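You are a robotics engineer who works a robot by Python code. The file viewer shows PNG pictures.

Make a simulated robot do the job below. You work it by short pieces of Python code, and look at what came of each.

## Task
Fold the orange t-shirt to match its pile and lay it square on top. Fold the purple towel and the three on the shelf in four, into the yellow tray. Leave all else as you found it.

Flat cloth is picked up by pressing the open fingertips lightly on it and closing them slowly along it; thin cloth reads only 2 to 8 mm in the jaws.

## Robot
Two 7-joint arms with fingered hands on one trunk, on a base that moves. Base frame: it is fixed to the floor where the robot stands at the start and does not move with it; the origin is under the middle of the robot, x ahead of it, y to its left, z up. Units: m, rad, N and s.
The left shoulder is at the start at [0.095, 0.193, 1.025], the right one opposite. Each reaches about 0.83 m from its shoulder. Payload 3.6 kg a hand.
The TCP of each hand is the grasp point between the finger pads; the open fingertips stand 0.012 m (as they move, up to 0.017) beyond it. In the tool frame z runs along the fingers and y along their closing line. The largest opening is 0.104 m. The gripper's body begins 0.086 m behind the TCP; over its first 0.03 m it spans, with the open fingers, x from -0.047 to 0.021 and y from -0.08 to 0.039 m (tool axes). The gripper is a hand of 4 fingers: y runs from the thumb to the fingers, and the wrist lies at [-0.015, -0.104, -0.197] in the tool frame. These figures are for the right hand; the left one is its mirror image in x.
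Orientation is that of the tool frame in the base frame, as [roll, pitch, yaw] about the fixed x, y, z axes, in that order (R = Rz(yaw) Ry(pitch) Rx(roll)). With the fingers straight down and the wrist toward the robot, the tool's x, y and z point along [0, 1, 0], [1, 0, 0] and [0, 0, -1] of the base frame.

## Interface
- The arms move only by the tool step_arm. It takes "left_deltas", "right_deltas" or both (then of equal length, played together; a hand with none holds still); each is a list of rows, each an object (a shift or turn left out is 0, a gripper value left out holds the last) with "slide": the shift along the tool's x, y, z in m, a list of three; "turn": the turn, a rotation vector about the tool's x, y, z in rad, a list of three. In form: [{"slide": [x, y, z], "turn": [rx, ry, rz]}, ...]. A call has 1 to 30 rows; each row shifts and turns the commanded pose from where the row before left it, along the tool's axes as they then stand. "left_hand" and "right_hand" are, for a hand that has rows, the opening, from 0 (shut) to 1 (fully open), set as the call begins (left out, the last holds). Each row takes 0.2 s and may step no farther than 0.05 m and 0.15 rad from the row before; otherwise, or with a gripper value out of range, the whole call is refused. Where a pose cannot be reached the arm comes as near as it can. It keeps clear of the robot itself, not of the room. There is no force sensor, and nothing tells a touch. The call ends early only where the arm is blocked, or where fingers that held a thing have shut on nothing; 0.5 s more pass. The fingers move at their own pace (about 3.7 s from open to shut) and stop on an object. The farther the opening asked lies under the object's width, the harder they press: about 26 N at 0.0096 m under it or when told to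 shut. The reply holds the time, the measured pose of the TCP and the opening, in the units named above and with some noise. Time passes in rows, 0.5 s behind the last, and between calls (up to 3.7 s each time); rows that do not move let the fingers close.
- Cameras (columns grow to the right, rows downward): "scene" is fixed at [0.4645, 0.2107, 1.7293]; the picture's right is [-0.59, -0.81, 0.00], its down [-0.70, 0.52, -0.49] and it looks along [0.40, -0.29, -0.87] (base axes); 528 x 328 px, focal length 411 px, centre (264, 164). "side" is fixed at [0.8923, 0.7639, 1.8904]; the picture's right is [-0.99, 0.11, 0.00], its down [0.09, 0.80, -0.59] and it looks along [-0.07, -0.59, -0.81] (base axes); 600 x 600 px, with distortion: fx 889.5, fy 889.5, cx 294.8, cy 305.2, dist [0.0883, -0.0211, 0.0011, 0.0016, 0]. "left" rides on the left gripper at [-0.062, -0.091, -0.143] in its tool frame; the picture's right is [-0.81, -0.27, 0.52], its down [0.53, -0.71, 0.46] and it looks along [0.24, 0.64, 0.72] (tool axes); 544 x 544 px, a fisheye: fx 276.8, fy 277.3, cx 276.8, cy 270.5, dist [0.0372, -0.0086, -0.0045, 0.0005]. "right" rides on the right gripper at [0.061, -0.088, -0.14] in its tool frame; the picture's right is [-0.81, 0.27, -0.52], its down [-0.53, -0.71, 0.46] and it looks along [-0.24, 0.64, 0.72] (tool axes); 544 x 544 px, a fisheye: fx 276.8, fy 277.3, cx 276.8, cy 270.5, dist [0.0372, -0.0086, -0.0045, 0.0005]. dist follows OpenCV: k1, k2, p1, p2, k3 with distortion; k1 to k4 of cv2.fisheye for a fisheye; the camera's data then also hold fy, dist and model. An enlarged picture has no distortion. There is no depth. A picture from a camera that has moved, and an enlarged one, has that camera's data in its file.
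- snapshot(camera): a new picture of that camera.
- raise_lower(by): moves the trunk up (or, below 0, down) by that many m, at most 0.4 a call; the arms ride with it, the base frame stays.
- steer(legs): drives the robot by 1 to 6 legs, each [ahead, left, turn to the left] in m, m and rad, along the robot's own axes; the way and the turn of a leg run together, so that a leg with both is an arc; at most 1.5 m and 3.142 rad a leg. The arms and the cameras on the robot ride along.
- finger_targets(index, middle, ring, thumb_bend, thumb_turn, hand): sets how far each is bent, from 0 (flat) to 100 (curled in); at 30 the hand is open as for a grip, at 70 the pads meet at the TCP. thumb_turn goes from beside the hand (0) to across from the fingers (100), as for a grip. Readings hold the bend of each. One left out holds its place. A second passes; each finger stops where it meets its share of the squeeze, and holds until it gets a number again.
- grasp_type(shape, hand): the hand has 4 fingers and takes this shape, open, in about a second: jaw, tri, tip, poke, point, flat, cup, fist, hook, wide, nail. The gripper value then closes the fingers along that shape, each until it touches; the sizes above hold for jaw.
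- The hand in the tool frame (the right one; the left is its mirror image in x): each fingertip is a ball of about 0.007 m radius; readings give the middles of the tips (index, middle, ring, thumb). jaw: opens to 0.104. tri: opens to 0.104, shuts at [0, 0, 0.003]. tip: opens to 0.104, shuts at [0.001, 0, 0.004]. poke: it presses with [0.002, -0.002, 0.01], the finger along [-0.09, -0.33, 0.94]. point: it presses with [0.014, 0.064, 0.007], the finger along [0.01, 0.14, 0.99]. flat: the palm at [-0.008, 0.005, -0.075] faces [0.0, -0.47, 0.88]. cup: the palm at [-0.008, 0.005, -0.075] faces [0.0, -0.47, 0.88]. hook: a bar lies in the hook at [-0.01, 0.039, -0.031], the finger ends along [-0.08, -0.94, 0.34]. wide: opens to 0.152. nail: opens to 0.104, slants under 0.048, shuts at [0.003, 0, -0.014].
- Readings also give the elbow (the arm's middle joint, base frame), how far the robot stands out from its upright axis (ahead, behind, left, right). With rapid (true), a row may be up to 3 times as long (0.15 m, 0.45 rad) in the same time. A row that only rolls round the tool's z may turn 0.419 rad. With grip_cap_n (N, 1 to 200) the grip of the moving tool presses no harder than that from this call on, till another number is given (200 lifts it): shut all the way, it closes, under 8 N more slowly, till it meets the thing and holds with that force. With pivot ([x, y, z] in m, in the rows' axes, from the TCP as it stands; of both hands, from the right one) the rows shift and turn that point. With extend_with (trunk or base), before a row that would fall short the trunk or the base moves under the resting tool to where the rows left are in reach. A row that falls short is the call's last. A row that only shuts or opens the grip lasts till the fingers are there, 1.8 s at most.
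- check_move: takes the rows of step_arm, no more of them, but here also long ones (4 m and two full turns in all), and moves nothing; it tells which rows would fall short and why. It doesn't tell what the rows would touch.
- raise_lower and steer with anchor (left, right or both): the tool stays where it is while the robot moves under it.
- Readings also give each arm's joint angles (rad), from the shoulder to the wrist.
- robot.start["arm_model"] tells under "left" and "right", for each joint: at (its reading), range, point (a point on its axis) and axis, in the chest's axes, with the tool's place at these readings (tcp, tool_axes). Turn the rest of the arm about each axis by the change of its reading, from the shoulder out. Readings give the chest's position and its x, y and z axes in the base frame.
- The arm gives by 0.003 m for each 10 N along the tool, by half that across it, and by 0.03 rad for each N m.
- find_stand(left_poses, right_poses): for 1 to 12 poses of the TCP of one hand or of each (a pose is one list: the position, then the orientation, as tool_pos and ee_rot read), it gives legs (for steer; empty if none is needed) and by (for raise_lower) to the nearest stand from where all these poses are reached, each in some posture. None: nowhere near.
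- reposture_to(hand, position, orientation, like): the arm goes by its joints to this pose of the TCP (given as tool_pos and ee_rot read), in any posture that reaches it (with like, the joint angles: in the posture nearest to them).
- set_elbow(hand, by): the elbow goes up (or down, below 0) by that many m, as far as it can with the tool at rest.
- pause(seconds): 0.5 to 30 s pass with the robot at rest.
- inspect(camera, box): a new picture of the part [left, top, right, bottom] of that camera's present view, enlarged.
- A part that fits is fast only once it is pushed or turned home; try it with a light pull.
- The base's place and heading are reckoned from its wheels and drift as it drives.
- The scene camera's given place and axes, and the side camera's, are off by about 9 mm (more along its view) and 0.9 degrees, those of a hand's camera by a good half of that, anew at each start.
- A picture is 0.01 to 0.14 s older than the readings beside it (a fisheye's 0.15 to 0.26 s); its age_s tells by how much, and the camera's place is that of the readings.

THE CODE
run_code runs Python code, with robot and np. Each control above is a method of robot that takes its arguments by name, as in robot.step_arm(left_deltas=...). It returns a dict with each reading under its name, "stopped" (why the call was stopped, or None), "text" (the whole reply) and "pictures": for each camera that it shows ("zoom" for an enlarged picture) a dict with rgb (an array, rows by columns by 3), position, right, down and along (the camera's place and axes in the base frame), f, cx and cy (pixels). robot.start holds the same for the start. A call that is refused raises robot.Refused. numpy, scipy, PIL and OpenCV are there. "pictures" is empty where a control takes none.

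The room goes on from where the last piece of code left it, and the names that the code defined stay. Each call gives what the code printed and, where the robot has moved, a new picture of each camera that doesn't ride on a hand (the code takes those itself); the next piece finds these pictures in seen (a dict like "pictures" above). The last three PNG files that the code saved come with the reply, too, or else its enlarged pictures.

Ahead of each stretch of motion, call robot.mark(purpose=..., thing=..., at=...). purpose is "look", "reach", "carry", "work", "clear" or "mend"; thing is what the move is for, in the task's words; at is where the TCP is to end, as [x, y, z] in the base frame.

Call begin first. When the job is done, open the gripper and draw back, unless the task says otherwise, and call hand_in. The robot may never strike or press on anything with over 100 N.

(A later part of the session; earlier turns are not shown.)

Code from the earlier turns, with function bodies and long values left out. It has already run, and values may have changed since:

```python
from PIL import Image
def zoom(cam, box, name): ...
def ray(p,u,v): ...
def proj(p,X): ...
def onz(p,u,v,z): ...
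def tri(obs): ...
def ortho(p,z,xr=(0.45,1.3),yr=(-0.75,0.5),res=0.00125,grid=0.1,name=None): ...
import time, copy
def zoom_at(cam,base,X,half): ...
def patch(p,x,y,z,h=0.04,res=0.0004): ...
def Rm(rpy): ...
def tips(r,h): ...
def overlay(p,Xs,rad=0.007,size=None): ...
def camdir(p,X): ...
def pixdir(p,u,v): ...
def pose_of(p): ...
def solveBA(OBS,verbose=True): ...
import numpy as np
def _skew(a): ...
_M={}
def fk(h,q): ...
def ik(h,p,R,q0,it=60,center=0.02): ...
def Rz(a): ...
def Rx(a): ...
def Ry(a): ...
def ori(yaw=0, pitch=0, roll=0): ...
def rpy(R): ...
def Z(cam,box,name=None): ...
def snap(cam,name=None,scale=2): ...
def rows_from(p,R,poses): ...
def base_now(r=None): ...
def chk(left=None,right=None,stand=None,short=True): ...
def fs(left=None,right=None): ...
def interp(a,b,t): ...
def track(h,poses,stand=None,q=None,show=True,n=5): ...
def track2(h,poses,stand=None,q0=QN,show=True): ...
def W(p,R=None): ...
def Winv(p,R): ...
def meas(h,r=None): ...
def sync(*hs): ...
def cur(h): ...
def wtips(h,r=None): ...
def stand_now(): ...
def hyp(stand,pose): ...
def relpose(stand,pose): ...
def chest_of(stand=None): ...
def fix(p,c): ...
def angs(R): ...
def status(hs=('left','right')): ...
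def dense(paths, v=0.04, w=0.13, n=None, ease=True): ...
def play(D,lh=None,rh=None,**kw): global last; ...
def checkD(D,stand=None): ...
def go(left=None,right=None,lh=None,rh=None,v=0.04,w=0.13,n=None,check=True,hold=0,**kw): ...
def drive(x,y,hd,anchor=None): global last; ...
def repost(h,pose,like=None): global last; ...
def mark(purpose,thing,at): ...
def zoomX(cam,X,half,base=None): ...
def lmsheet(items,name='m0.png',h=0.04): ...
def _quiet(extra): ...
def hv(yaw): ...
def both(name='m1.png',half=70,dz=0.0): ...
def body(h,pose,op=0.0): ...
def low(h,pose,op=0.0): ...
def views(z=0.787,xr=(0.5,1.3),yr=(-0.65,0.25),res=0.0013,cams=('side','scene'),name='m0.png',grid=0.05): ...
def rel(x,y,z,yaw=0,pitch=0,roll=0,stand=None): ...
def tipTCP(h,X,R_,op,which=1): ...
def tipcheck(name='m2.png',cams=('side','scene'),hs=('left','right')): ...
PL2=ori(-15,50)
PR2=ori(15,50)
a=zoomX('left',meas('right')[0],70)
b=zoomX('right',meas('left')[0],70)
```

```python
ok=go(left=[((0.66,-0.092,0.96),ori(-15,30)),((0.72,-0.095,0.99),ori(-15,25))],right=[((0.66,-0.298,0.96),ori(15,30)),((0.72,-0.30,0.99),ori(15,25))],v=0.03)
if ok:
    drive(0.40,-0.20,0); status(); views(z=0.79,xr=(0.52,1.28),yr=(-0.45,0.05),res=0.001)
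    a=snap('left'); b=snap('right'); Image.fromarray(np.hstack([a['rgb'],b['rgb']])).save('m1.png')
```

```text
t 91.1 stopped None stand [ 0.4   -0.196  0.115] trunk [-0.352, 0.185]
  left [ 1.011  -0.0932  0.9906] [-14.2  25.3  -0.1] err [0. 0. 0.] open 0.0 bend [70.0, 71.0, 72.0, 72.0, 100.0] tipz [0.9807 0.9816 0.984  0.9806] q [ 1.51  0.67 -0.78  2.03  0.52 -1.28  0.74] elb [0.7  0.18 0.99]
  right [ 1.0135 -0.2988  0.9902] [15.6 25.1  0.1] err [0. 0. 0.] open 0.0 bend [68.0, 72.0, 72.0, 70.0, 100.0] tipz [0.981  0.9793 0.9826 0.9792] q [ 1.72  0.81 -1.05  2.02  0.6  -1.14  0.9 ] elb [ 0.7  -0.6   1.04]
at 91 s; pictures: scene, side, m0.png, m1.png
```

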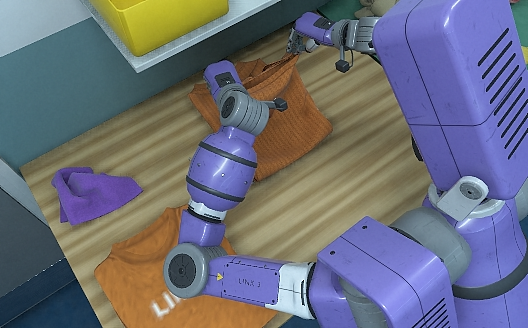

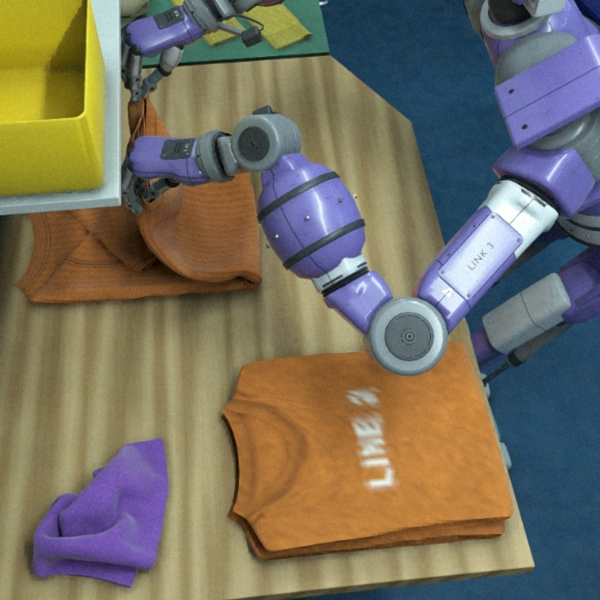

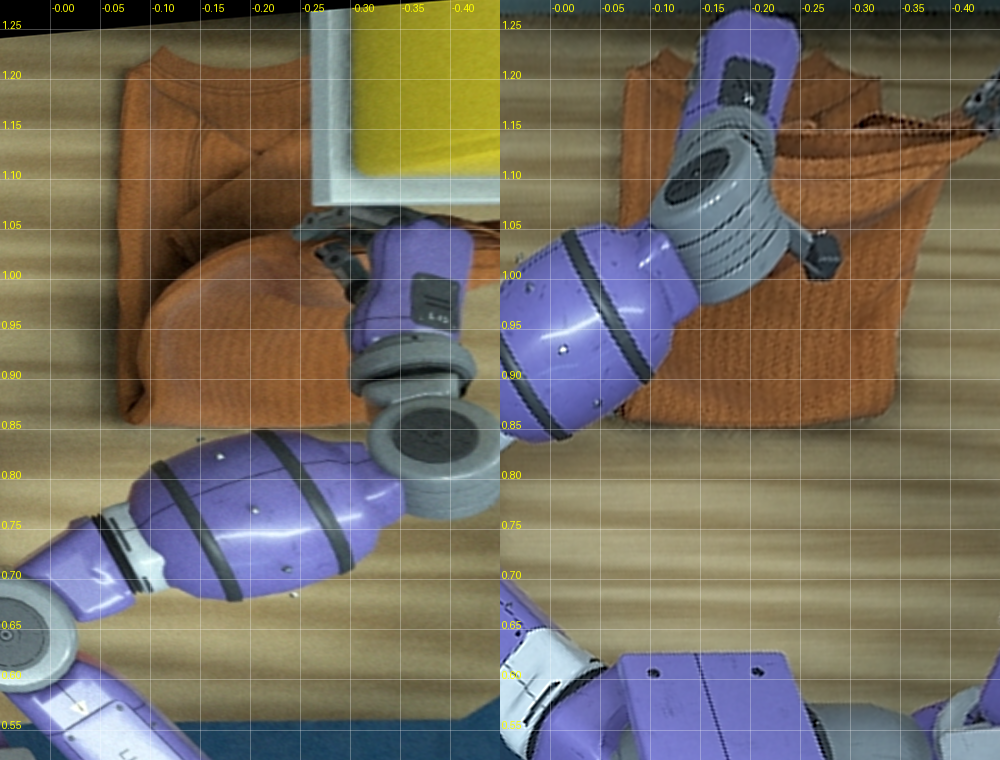

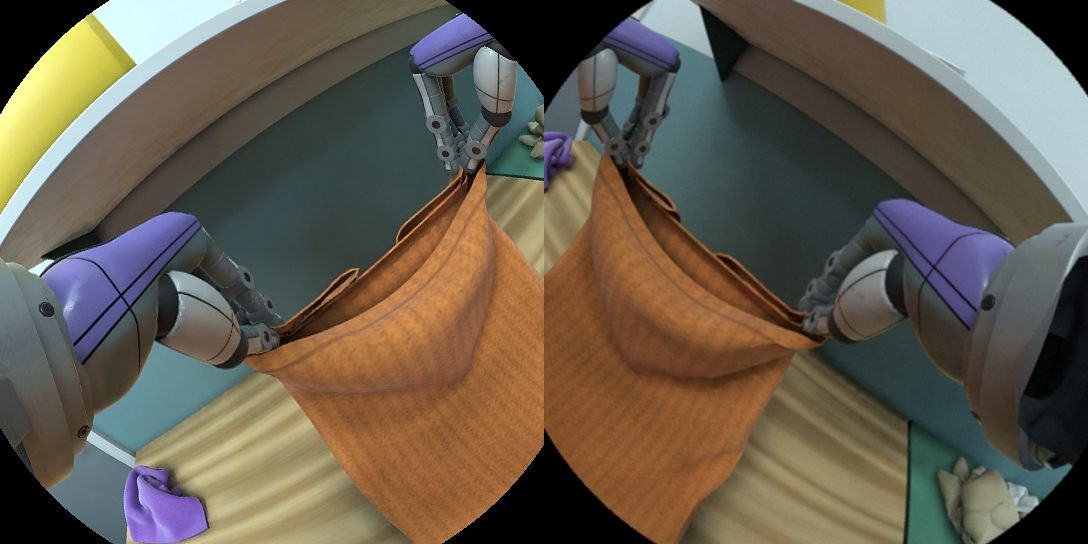

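```python
ok=go(left=[((1.09,-0.098,0.93),ori(-13,20)),((1.15,-0.101,0.865),ori(-10,14)),((1.172,-0.101,0.825),ori(-8,9))],right=[((1.09,-0.301,0.93),ori(13,20)),((1.15,-0.303,0.865),ori(10,14)),((1.172,-0.303,0.825),ori(8,9))],v=0.025); status()
views(z=0.795,xr=(0.8,1.28),yr=(-0.45,0.05),res=0.0008)
a=snap('left'); b=snap('right'); Image.fromarray(np.hstack([a['rgb'],b['rgb']])).save('m1.png')
Image.fromarray(np.hstack([ortho(a,0.795,(0.8,1.28),(-0.45,0.05),0.0008,0.05),ortho(b,0.795,(0.8,1.28),(-0.45,0.05),0.0008,0.05)])).save('m2.png')
```

```text
t 94.0 stopped None stand [ 0.4   -0.196  0.115] trunk [-0.352, 0.185]
  left [ 1.1721 -0.1016  0.8253] [-7.9  9.  -0.1] err [ 0.1 -0.6  0.3] open 0.0 bend [70.0, 71.0, 72.0, 72.0, 100.0] tipz [0.8142 0.8153 0.8185 0.8163] q [ 1.7   0.16 -0.89  0.74  0.59 -0.86  0.36] elb [0.77 0.03 1.01]
  right [ 1.1713 -0.3024  0.8246] [8.2 9.  0.5] err [-0.7  0.6 -0.4] open 0.0 bend [67.0, 72.0, 72.0, 70.0, 100.0] tipz [0.8137 0.8136 0.8169 0.8156] q [ 1.77  0.26 -1.15  0.78  0.79 -0.79  0.45] elb [ 0.77 -0.44  1.02]
at 95 s; pictures: scene, side, m0.png, m1.png, m2.png
```

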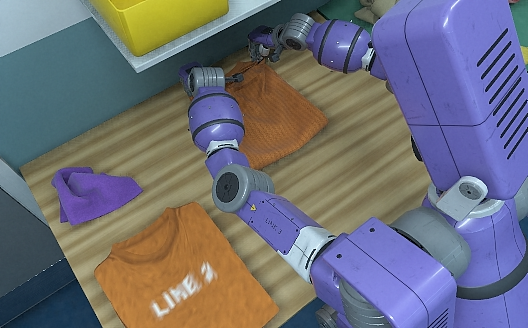

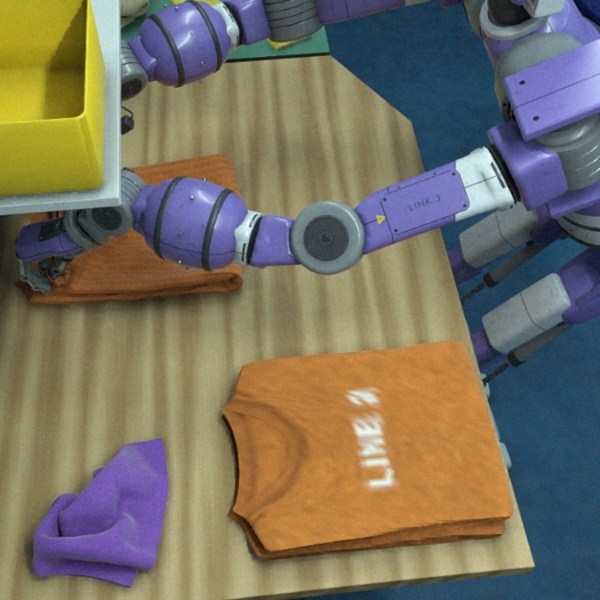

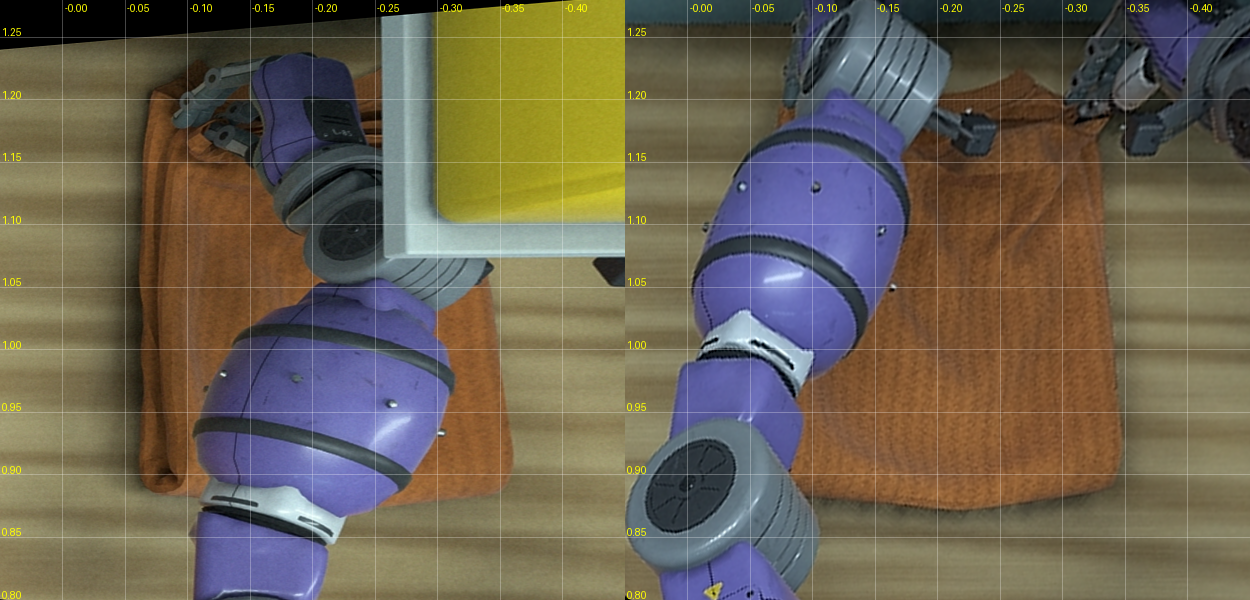

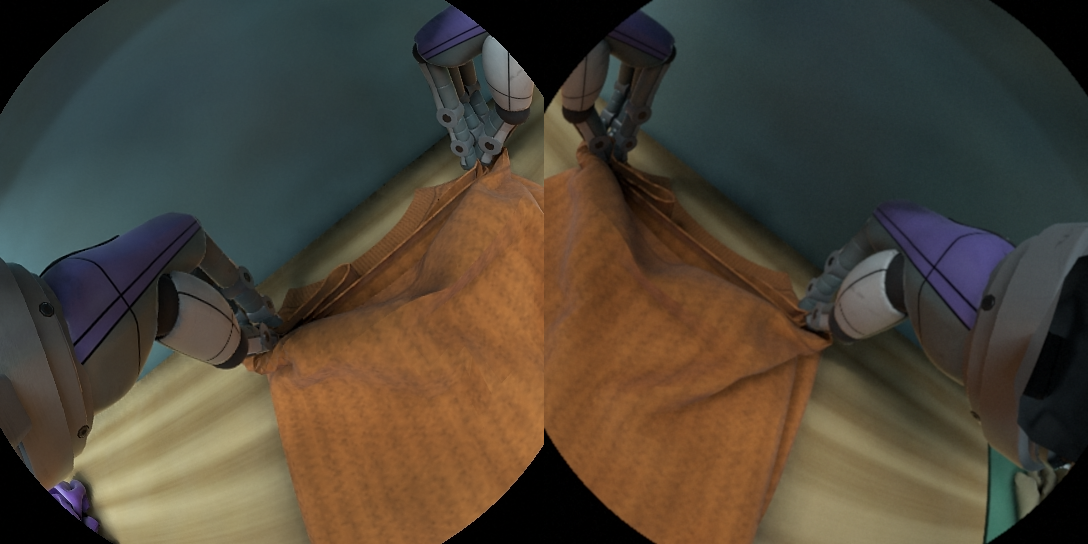

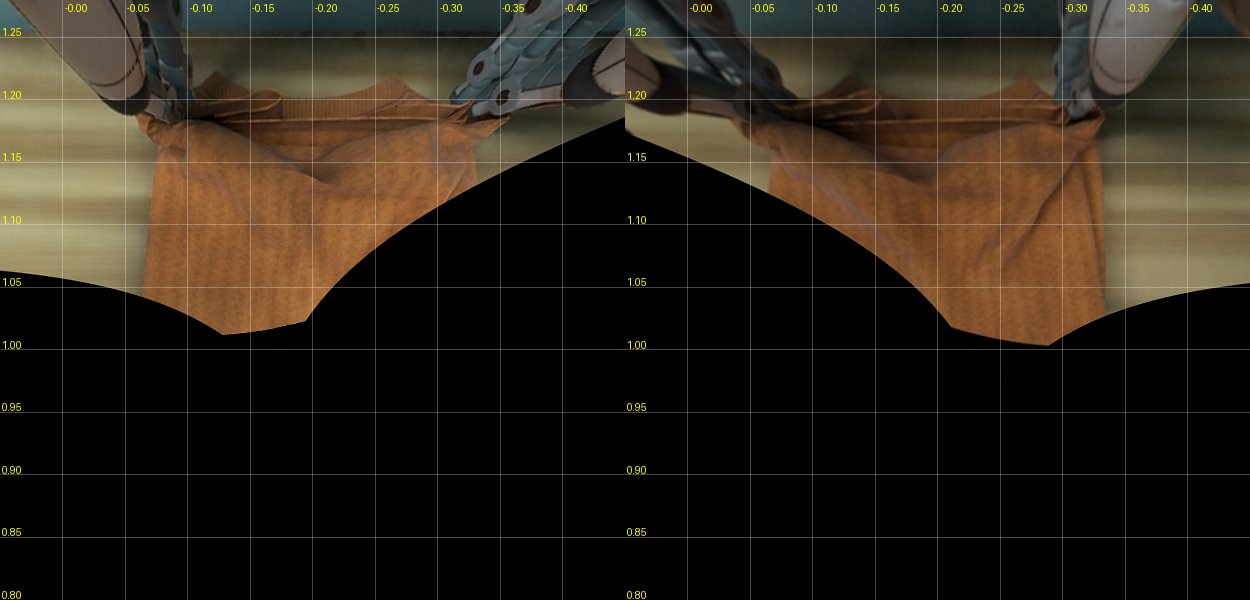

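```python
mark('clear','orange t-shirt',[1.18,-0.10,0.86])
go(left=[((1.182,-0.101,0.82),ori(-8,9))],right=[((1.182,-0.303,0.82),ori(8,9))],lh=0.2,rh=0.2,n=4)
go(left=[((1.188,-0.101,0.84),ori(-8,10)),((1.18,-0.10,0.865),ori(-8,11))],right=[((1.188,-0.303,0.84),ori(8,10)),((1.18,-0.305,0.865),ori(8,11))],v=0.015); status()
a=snap('left'); b=snap('right'); Image.fromarray(np.hstack([a['rgb'],b['rgb']])).save('m1.png'); both('m0.png',120,0.06);
```

```text
t 98.5 stopped None stand [ 0.4   -0.196  0.115] trunk [-0.352, 0.185]
  left [ 1.1803 -0.0997  0.8646] [-7.9 10.7 -0. ] err [ 0.3  0.3 -0.4] open 0.0229 bend [62.0, 62.0, 62.0, 61.0, 100.0] tipz [0.8561 0.8573 0.8607 0.8504] q [ 1.75  0.18 -0.91  0.78  0.62 -0.89  0.37] elb [0.77 0.03 1.02]
  right [ 1.179  -0.3052  0.8649] [ 8.1 10.9  0.2] err [-1.  -0.2 -0.1] open 0.0218 bend [62.0, 62.0, 62.0, 62.0, 100.0] tipz [0.8571 0.8573 0.861  0.8513] q [ 1.81  0.28 -1.12  0.83  0.78 -0.84  0.45] elb [ 0.77 -0.45  1.04]
at 98 s; pictures: scene, side, m1.png, m0.png
```

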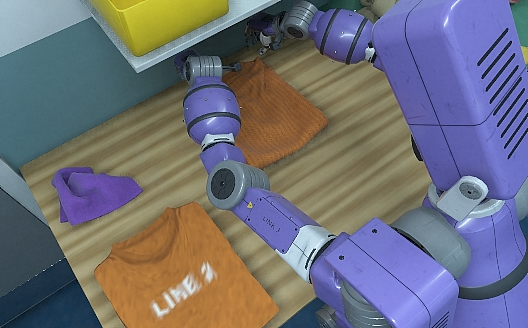

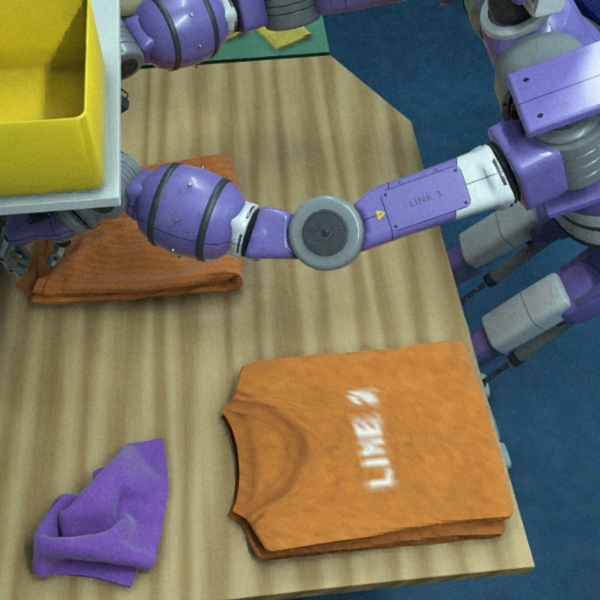

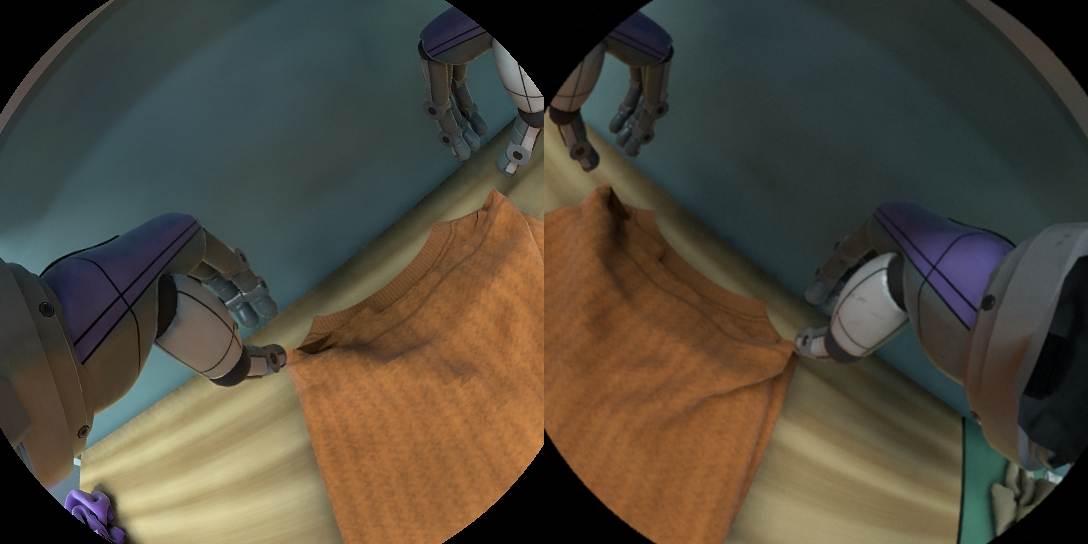

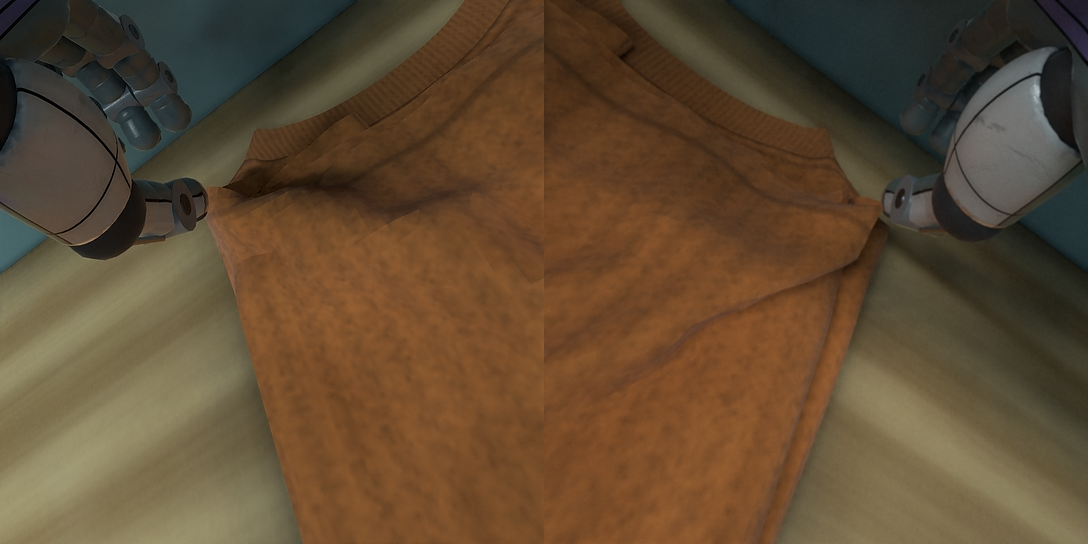

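```python
a=zoomX('left',meas('right')[0]-[0,0,0.03],45); b=zoomX('right',meas('left')[0]-[0,0,0.03],45); Image.fromarray(np.hstack([b['rgb'],a['rgb']])).save('m2.png')
Z('side',[0,200,130,320],'m0.png');
```

```text
at 98 s; pictures: m2.png, m0.png
```

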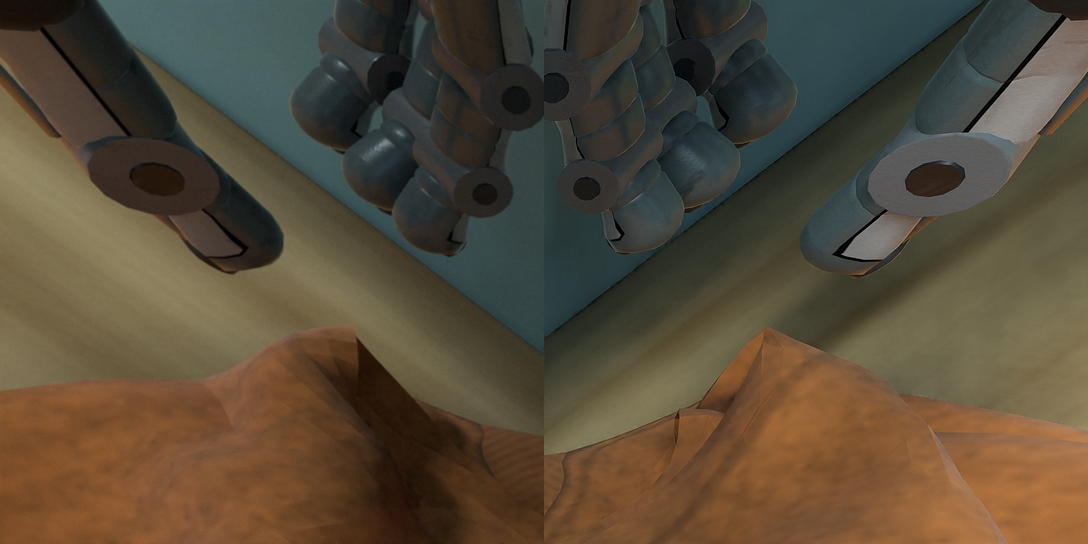

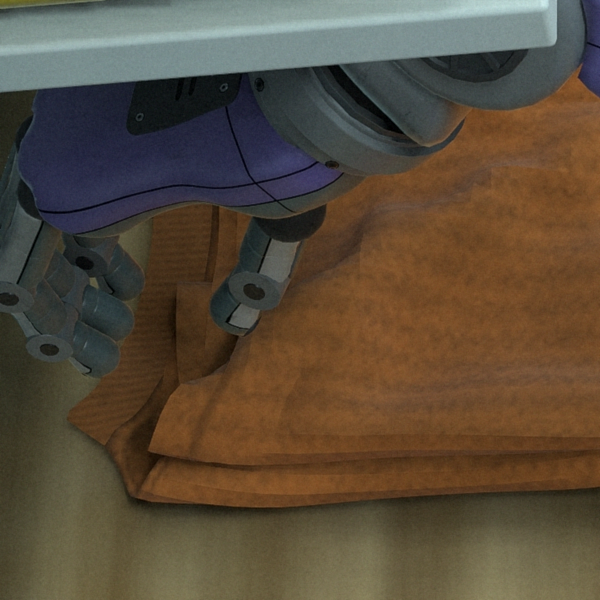

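```python
mark('reach','orange t-shirt, folded edge',[0.896,-0.098,0.796])
drive(0.28,-0.205,0)
ok=go(left=[((0.97,-0.10,0.865),ori(-5,10)),((0.896,-0.098,0.835),ori(-3,8))],right=[((0.97,-0.312,0.865),ori(5,10)),((0.896,-0.312,0.835),ori(3,8))],lh=0.36,rh=0.36,v=0.04); status()
a=snap('left'); b=snap('right'); Image.fromarray(np.hstack([a['rgb'],b['rgb']])).save('m1.png')
views(z=0.795,xr=(0.8,1.28),yr=(-0.45,0.05),res=0.0008)
a=zoomX('left',[0.89,-0.15,0.795],130); b=zoomX('right',[0.89,-0.27,0.795],130)
Image.fromarray(np.hstack([ortho(a,0.79,(0.83,0.98),(-0.21,-0.03),0.0003,0.02),ortho(b,0.79,(0.83,0.98),(-0.38,-0.20),0.0003,0.02)])).save('m2.png')
```

```text
t 102.2 stopped None stand [ 0.278 -0.205  0.229] trunk [-0.351, 0.185]
  left [ 0.896  -0.0981  0.8349] [-3.1  8.1  0.1] err [-0.  -0.1 -0.1] open 0.038 bend [56.0, 56.0, 56.0, 55.0, 100.0] tipz [0.8277 0.827  0.8318 0.8206] q [ 1.4   0.55 -0.92  1.77  0.41 -1.33  0.85] elb [0.58 0.13 0.95]
  right [ 0.8956 -0.3121  0.8353] [3.  8.2 0. ] err [-0.4 -0.1  0.3] open 0.0376 bend [56.0, 55.0, 55.0, 56.0, 100.0] tipz [0.8286 0.8278 0.8322 0.8218] q [ 1.56  0.65 -1.15  1.78  0.49 -1.26  1.02] elb [ 0.59 -0.56  0.99]
at 102 s; pictures: scene, side, m1.png, m0.png, m2.png
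```

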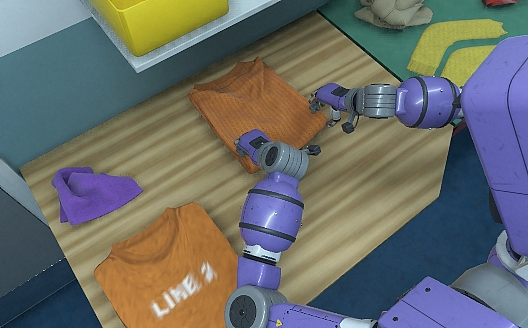

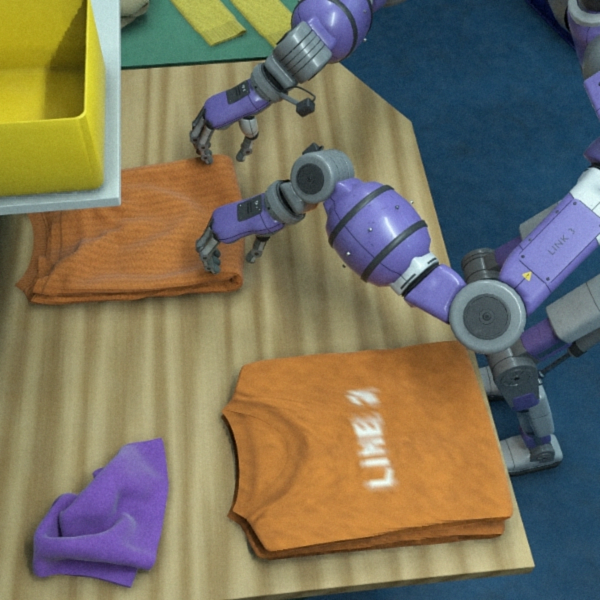

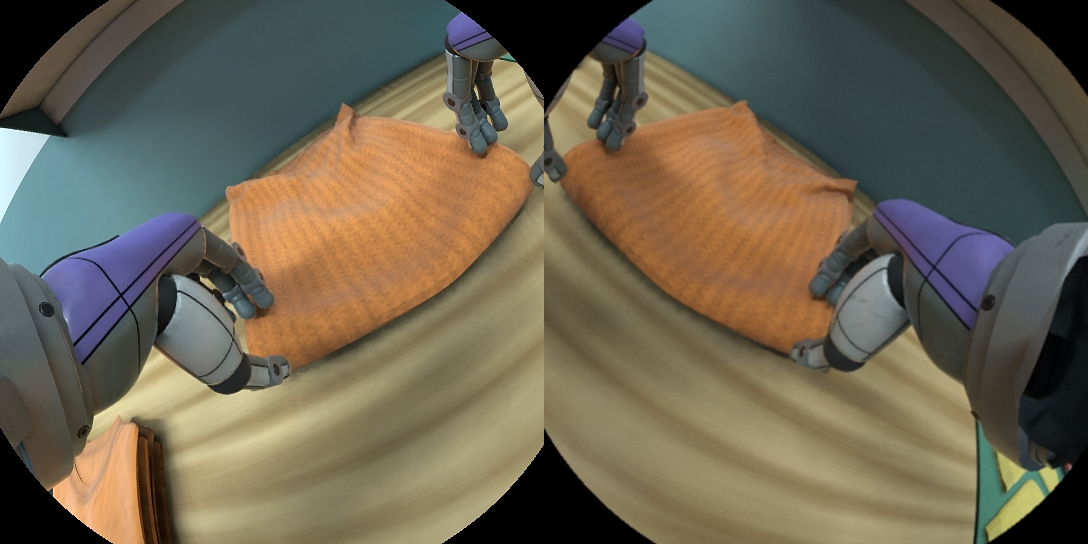

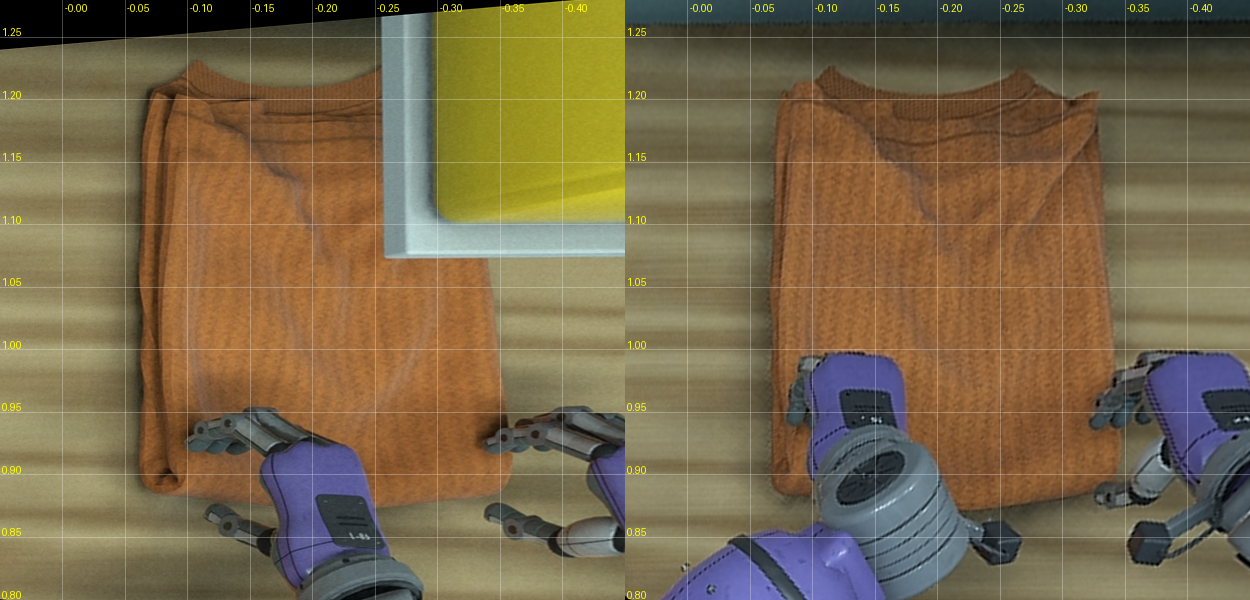

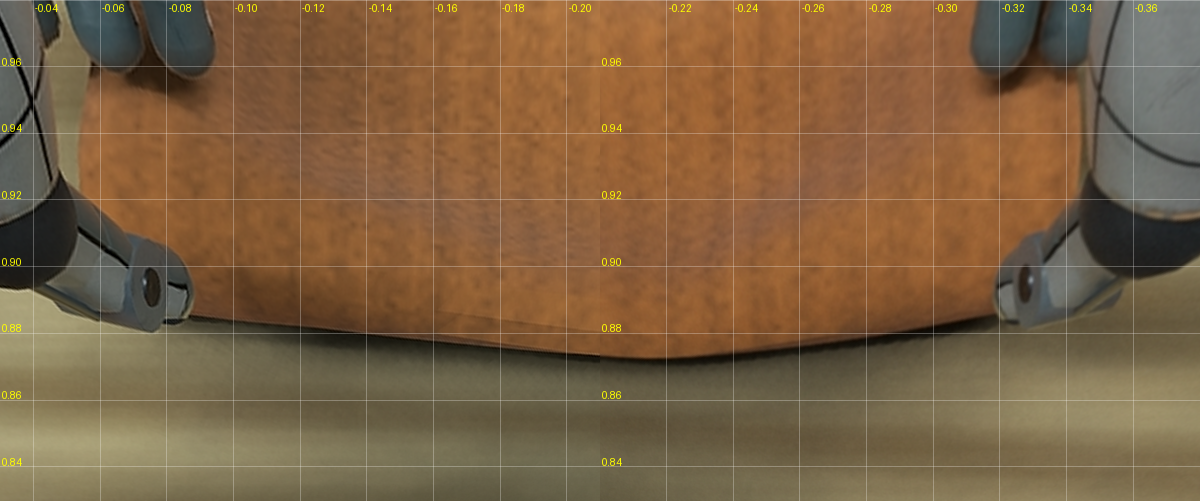

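```python
A=ori(-3,8); B=ori(3,8)
go(left=[((0.896,-0.098,0.81),A),((0.896,-0.098,0.7955),A)],right=[((0.896,-0.310,0.81),B),((0.896,-0.310,0.7955),B)],v=0.012); status()
both('m0.png',80)
go(left=[((0.894,-0.098,0.793),A)],right=[((0.894,-0.310,0.793),B)],lh=0,rh=0,n=7,hold=2,check=False); status(); both('m1.png',80); Z('side',[170,130,290,310],'m2.png');
```

```text
t 103.7 stopped None stand [ 0.278 -0.205  0.229] trunk [-0.351, 0.185]
  left [ 0.8963 -0.0977  0.7973] [-3.1  8.3  0.1] err [0.3 0.3 1.8] open 0.0382 bend [56.0, 56.0, 56.0, 55.0, 100.0] tipz [0.7902 0.7902 0.7943 0.7829] q [ 1.33  0.54 -0.94  1.72  0.35 -1.24  0.86] elb [0.57 0.13 0.93]
  right [ 0.8956 -0.3101  0.7966] [3.1 8.4 0. ] err [-0.4 -0.1  1.1] open 0.0383 bend [56.0, 56.0, 55.0, 55.0, 100.0] tipz [0.79   0.7892 0.7936 0.783 ] q [ 1.49  0.62 -1.17  1.72  0.42 -1.18  1.04] elb [ 0.58 -0.56  0.97]
t 107.4 stopped None stand [ 0.278 -0.205  0.229] trunk [-0.351, 0.185]
  left [ 0.895  -0.0974  0.7981] [-3.   8.6  0. ] err [1.  0.6 5.1] open 0.0041 bend [68.0, 69.0, 71.0, 68.0, 100.0] tipz [0.7877 0.7903 0.7901 0.7881] q [ 1.33  0.55 -0.93  1.72  0.34 -1.24  0.87] elb [0.56 0.13 0.93]
  right [ 0.8952 -0.3095  0.7985] [3.  8.9 0. ] err [1.2 0.5 5.5] open 0.0023 bend [66.0, 66.0, 71.0, 70.0, 100.0] tipz [0.7887 0.7887 0.7918 0.7877] q [ 1.49  0.63 -1.17  1.73  0.4  -1.18  1.04] elb [ 0.58 -0.56  0.97]
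at 108 s; pictures: scene, side, m0.png, m1.png, m2.png
```

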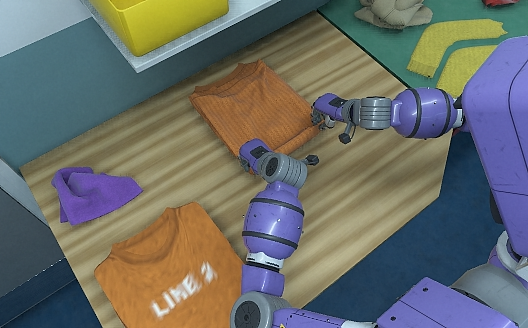

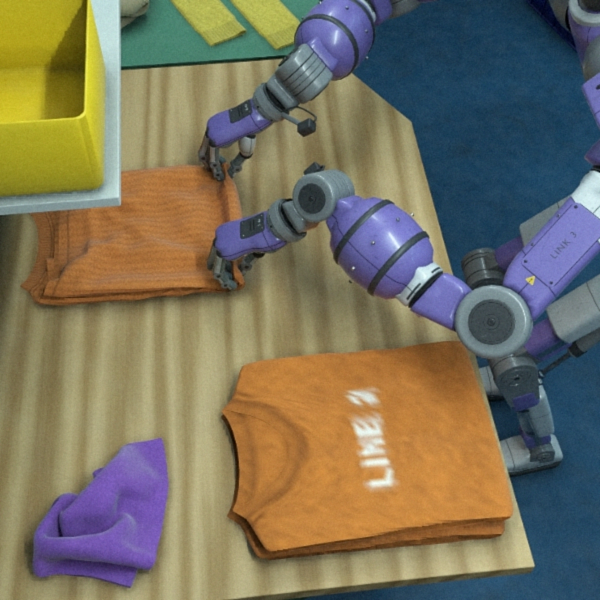

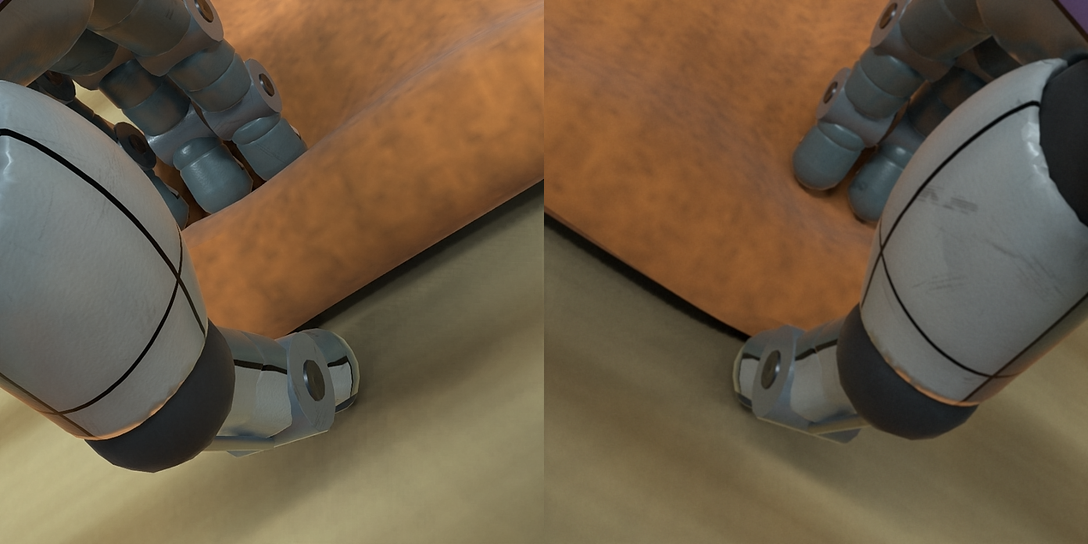

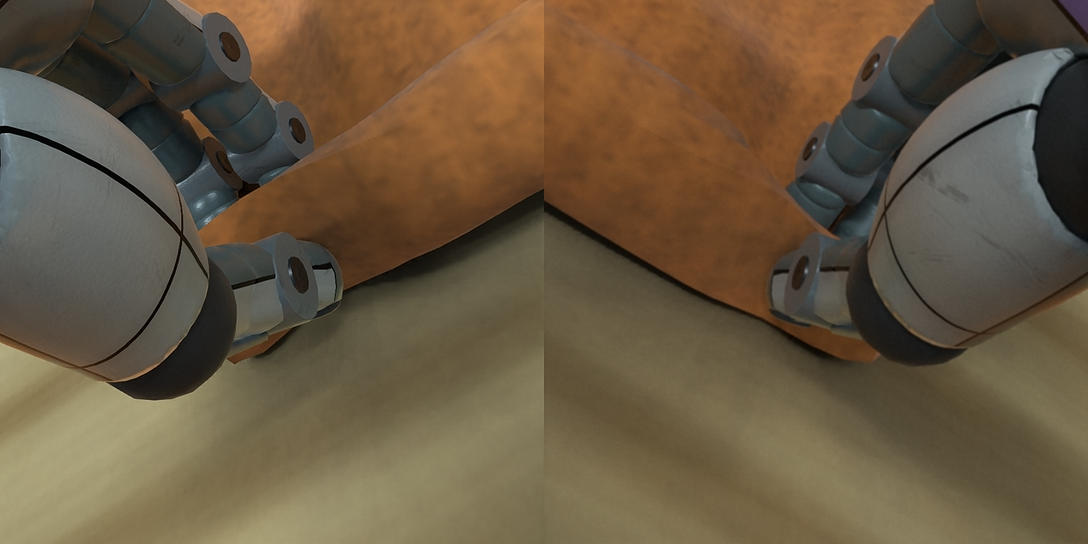

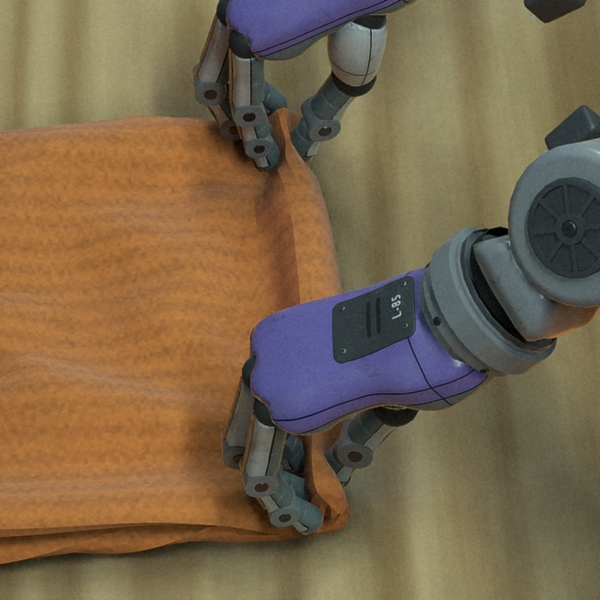

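```python
def pair(M,phi,pitch,half=0.106,toe=3,swap=False,yaw=None):
    d=Rz(phi)@[0,half,0]; M=np.array(M,float); yw=phi if yaw is None else yaw
    return (M+d,ori(yw-toe,pitch)),(M-d,ori(yw+toe,pitch))
def seq(items,**kw):
    P=[pair(*it,**kw) for it in items]; return dict(left=[p[0] for p in P],right=[p[1] for p in P])
lift=seq([((0.892,-0.204,0.83),0,10),((0.89,-0.204,0.98),0,16),((0.885,-0.204,1.17),0,22)])
S2=(0.25,-0.55,48)
turn=seq([((0.72,-0.07,1.17),70,20),((0.76,-0.05,1.16),90,18),((0.76,-0.11,1.11),90,18),((0.76,-0.24,0.98),90,18),((0.76,-0.37,0.86),90,22),((0.76,-0.44,0.812),90,28)])
pre={h:[relpose(S2,p) for p in lift[h]] for h in lift}
print(chk(pre['left']+turn['left'],pre['right']+turn['right'],S2))
track('left',pre['left']+turn['left'],S2); track('right',pre['right']+turn['right'],S2);
```

```text
left hand would fall short: row 8, 9 (row 8: the arm would meet the robot's body; short by 0.112 m and 0.052 rad; no clear posture reaches the last pose from here; it does with the base 0.0 m ahead and -0.2 to the left and the trunk moved by 0.15) | right hand would fall short: row 5, 6 (row 5: the arm is stretched; short by 0.021 m and 0.087 rad; another posture of the arm reaches the last pose)
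left [ 0.58 -0.02  0.83] err 0.000 [ 1.37  0.57 -0.93  1.8   0.36 -1.3   0.89] elbow [ 0.19 -0.1   0.95] wrist [ 0.48 -0.11  1.01]
left [ 0.58 -0.03  0.98] err 0.000 [ 1.65  0.61 -0.91  1.95  0.54 -1.52  0.91] elbow [ 0.21 -0.07  1.02] wrist [ 0.46 -0.12  1.14]
left [ 0.58 -0.03  1.17] err 0.000 [ 2.14  0.59 -0.93  1.83  0.82 -1.65  0.89] elbow [ 0.23 -0.06  1.14] wrist [ 0.45 -0.14  1.31]
left [ 0.62 -0.03  1.17] err 0.000 [ 2.31  0.34 -1.18  1.56  0.71 -1.86  1.22] elbow [ 0.3  -0.09  1.19] wrist [ 0.54 -0.18  1.32]
left [ 0.65 -0.05  1.16] err 0.000 [ 2.43  0.07 -1.37  1.17  0.75 -1.98  1.46] elbow [ 0.36 -0.15  1.22] wrist [ 0.63 -0.21  1.32]
left [ 0.65 -0.11  1.11] err 0.000 [ 2.49  0.05 -1.59  1.37  1.   -1.98  1.78] elbow [ 0.37 -0.16  1.23] wrist [ 0.63 -0.27  1.27]
left [ 0.65 -0.24  0.98] err 0.000 [ 2.43 -0.21 -1.81  1.54  1.21 -1.98  2.3 ] elbow [ 0.42 -0.21  1.2 ] wrist [ 0.63 -0.4   1.14]
left [ 0.65 -0.37  0.86] err 0.089 [ 2.16 -0.37 -1.91  1.59  1.08 -1.98  2.57] elbow [ 0.45 -0.25  1.12] wrist [ 0.6  -0.48  1.02]
left [ 0.65 -0.44  0.81] err 0.181 [ 1.95 -0.37 -1.95  1.59  0.85 -1.98  2.58] elbow [ 0.45 -0.25  1.06] wrist [ 0.58 -0.49  0.97]
right [ 0.74 -0.17  0.83] err 0.000 [ 1.47  0.63 -1.07  1.8   0.41 -1.27  0.99] elbow [ 0.71 -0.56  0.97] wrist [ 0.67 -0.28  1.01]
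right [ 0.74 -0.17  0.98] err 0.000 [ 1.71  0.65 -0.98  1.95  0.57 -1.49  0.97] elbow [ 0.74 -0.55  1.03] wrist [ 0.65 -0.3   1.14]
right [ 0.74 -0.17  1.17] err 0.000 [ 2.16  0.6  -0.96  1.83  0.84 -1.64  0.91] elbow [ 0.74 -0.53  1.15] wrist [ 0.64 -0.31  1.31]
right [ 0.82 -0.11  1.17] err 0.000 [ 2.16  0.5  -0.89  1.2   1.15 -1.25  0.16] elbow [ 0.73 -0.5   1.15] wrist [ 0.79 -0.27  1.32]
right [ 0.87 -0.05  1.16] err 0.042 [ 2.4   0.09 -0.63  0.06  1.3  -1.24 -0.85] elbow [ 0.65 -0.41  1.23] wrist [ 0.86 -0.23  1.3 ]
right [ 0.87 -0.11  1.11] err 0.029 [ 2.08  0.33 -0.49  0.7   1.21 -1.36 -0.63] elbow [ 0.71 -0.46  1.13] wrist [ 0.89 -0.27  1.27]
right [ 0.87 -0.24  0.98] err 0.000 [ 1.5   0.78 -0.43  1.41  1.45 -1.25 -0.53] elbow [ 0.74 -0.61  1.01] wrist [ 0.89 -0.4   1.14]
right [ 0.87 -0.37  0.86] err 0.000 [ 0.8   1.   -0.07  1.57  1.76 -1.03 -0.89] elbow [ 0.69 -0.74  0.96] wrist [ 0.89 -0.54  1.  ]
right [ 0.87 -0.44  0.81] err 0.000 [ 0.52  0.84  0.3   1.49  1.83 -1.17 -1.2 ] elbow [ 0.64 -0.76  0.92] wrist [ 0.89 -0.62  0.94]
at 108 s; pictures: scene, side
```

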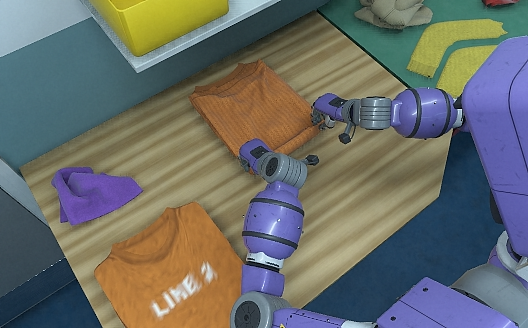

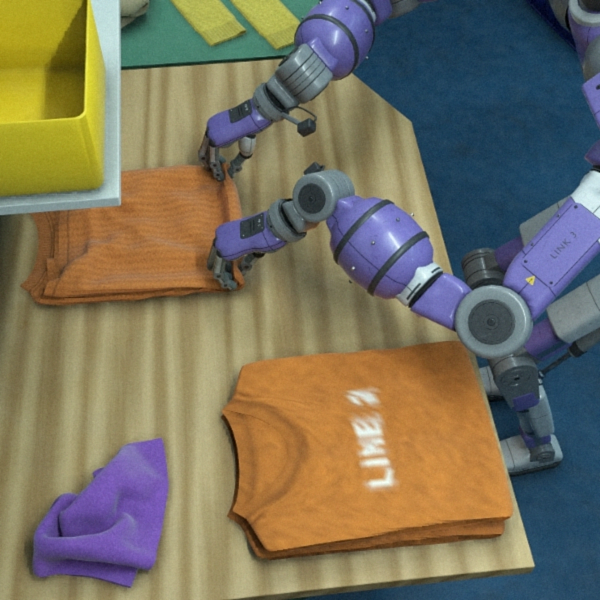

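```python
def margin(h,q):
    lo,hi=_M[h]['rng'].T; return min((q-lo).min(),(hi-q).min())
def plan_turn(y0=-0.07,mx=0.75,twl=25,twr=10,phi=90):
    out={'left':[],'right':[]}
    for M,ph,pit in [((mx-0.03,y0-0.03,1.17),phi-20,18),((mx,y0,1.16),phi,14),((mx,y0-0.06,1.11),phi,12),((mx,y0-0.18,0.985),phi,10),((mx,y0-0.31,0.865),phi,10),((mx,y0-0.38,0.812),phi,10)]:
        d=Rz(ph)@[0,0.106,0]; k=1 if ph==phi else 0.5
        out['left'].append((np.array(M)+d,ori(ph-twl*k,pit))); out['right'].append((np.array(M)-d,ori(ph-twr*k,pit)))
    return out
res=[]
t0=time.time()
for bx in (0.22,0.28,0.34):
  for by in (-0.55,-0.62,-0.68):
    for hd in (35,45,55):
        S2=(bx,by,hd); T=plan_turn(); e=0; mg=9
        for h in ('left','right'):
            o=track(h,[relpose(S2,lift[h][-1])]+T[h],S2,show=False,n=2)
            e=max(e,max(a[1] for a in o)); mg=min(mg,min(margin(h,a[0]) for a in o))
        res.append((round(e,3),-round(mg,2),S2))
res.sort(); print(res[:8],time.time()-t0)
for _,_,S2 in res[:5]:
    T=plan_turn(); print(S2,chk([relpose(S2,p) for p in lift['left']]+T['left'],[relpose(S2,p) for p in lift['right']]+T['right'],S2))
```

```text
[(np.float64(0.004), np.float64(-0.03), (0.34, -0.62, 55)), (np.float64(0.006), np.float64(-0.03), (0.34, -0.55, 35)), (np.float64(0.011), np.float64(-0.03), (0.34, -0.62, 45)), (np.float64(0.012), np.float64(-0.03), (0.28, -0.62, 55)), (np.float64(0.04), np.float64(-0.03), (0.28, -0.55, 45)), (np.float64(0.041), np.float64(-0.03), (0.34, -0.55, 45)), (np.float64(0.057), np.float64(-0.03), (0.22, -0.62, 55)), (np.float64(0.072), np.float64(-0.03), (0.28, -0.68, 55))] 1.9826300144195557
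(0.34, -0.62, 55) every row is in reach
(0.34, -0.55, 35) every row is in reach
(0.34, -0.62, 45) right hand would fall short: row 5 (row 5: the arm is stretched; short by 0.005 m and 0.017 rad; another posture of the arm reaches the last pose)
(0.28, -0.62, 55) right hand would fall short: row 5 (row 5: the arm is stretched; short by 0.005 m and 0.017 rad; another posture of the arm reaches the last pose)
(0.28, -0.55, 45) left hand would fall short: row 9 (row 9: joint 2, 6 at its end (1 is at the shoulder); short by 0.031 m and 0.0 rad; the last pose is in reach with the trunk moved by 0.1 m)
at 108 s; pictures: scene, side
```

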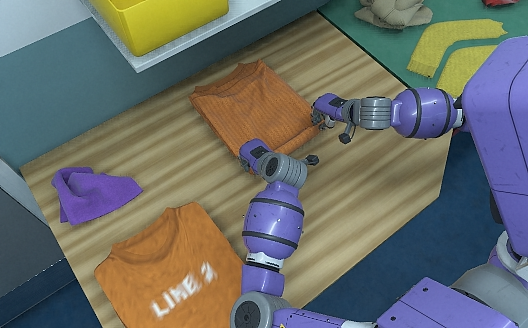

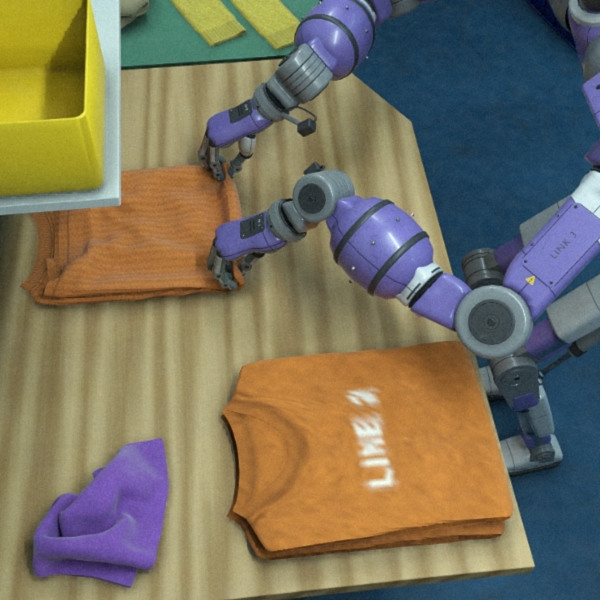

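```python
mark('work','orange t-shirt, first quarter turn',[0.64,-0.45,0.812])
ok=go(**lift,v=0.03); status()
a=snap('left'); b=snap('right'); Image.fromarray(np.hstack([a['rgb'],b['rgb']])).save('m1.png'); Z('side',[120,0,340,300],'m0.png');
```

```text
t 111.1 stopped None stand [ 0.278 -0.205  0.229] trunk [-0.351, 0.185]
  left [ 0.8846 -0.0974  1.1696] [-2.8 21.9 -0.1] err [-0.4  0.6 -0.4] open 0.0034 bend [68.0, 69.0, 71.0, 68.0, 100.0] tipz [1.1614 1.1621 1.1626 1.1578] q [ 1.98  0.46 -0.69  1.83  0.66 -1.8   0.74] elb [0.65 0.11 1.1 ]
  right [ 0.8846 -0.3106  1.1699] [ 3.  22.1  0.2] err [-0.4 -0.6 -0.1] open 0.002 bend [66.0, 66.0, 71.0, 70.0, 100.0] tipz [1.1627 1.1631 1.164  1.1584] q [ 2.11  0.58 -0.89  1.84  0.8  -1.68  0.88] elb [ 0.63 -0.55  1.14]
at 112 s; pictures: scene, side, m1.png, m0.png
```

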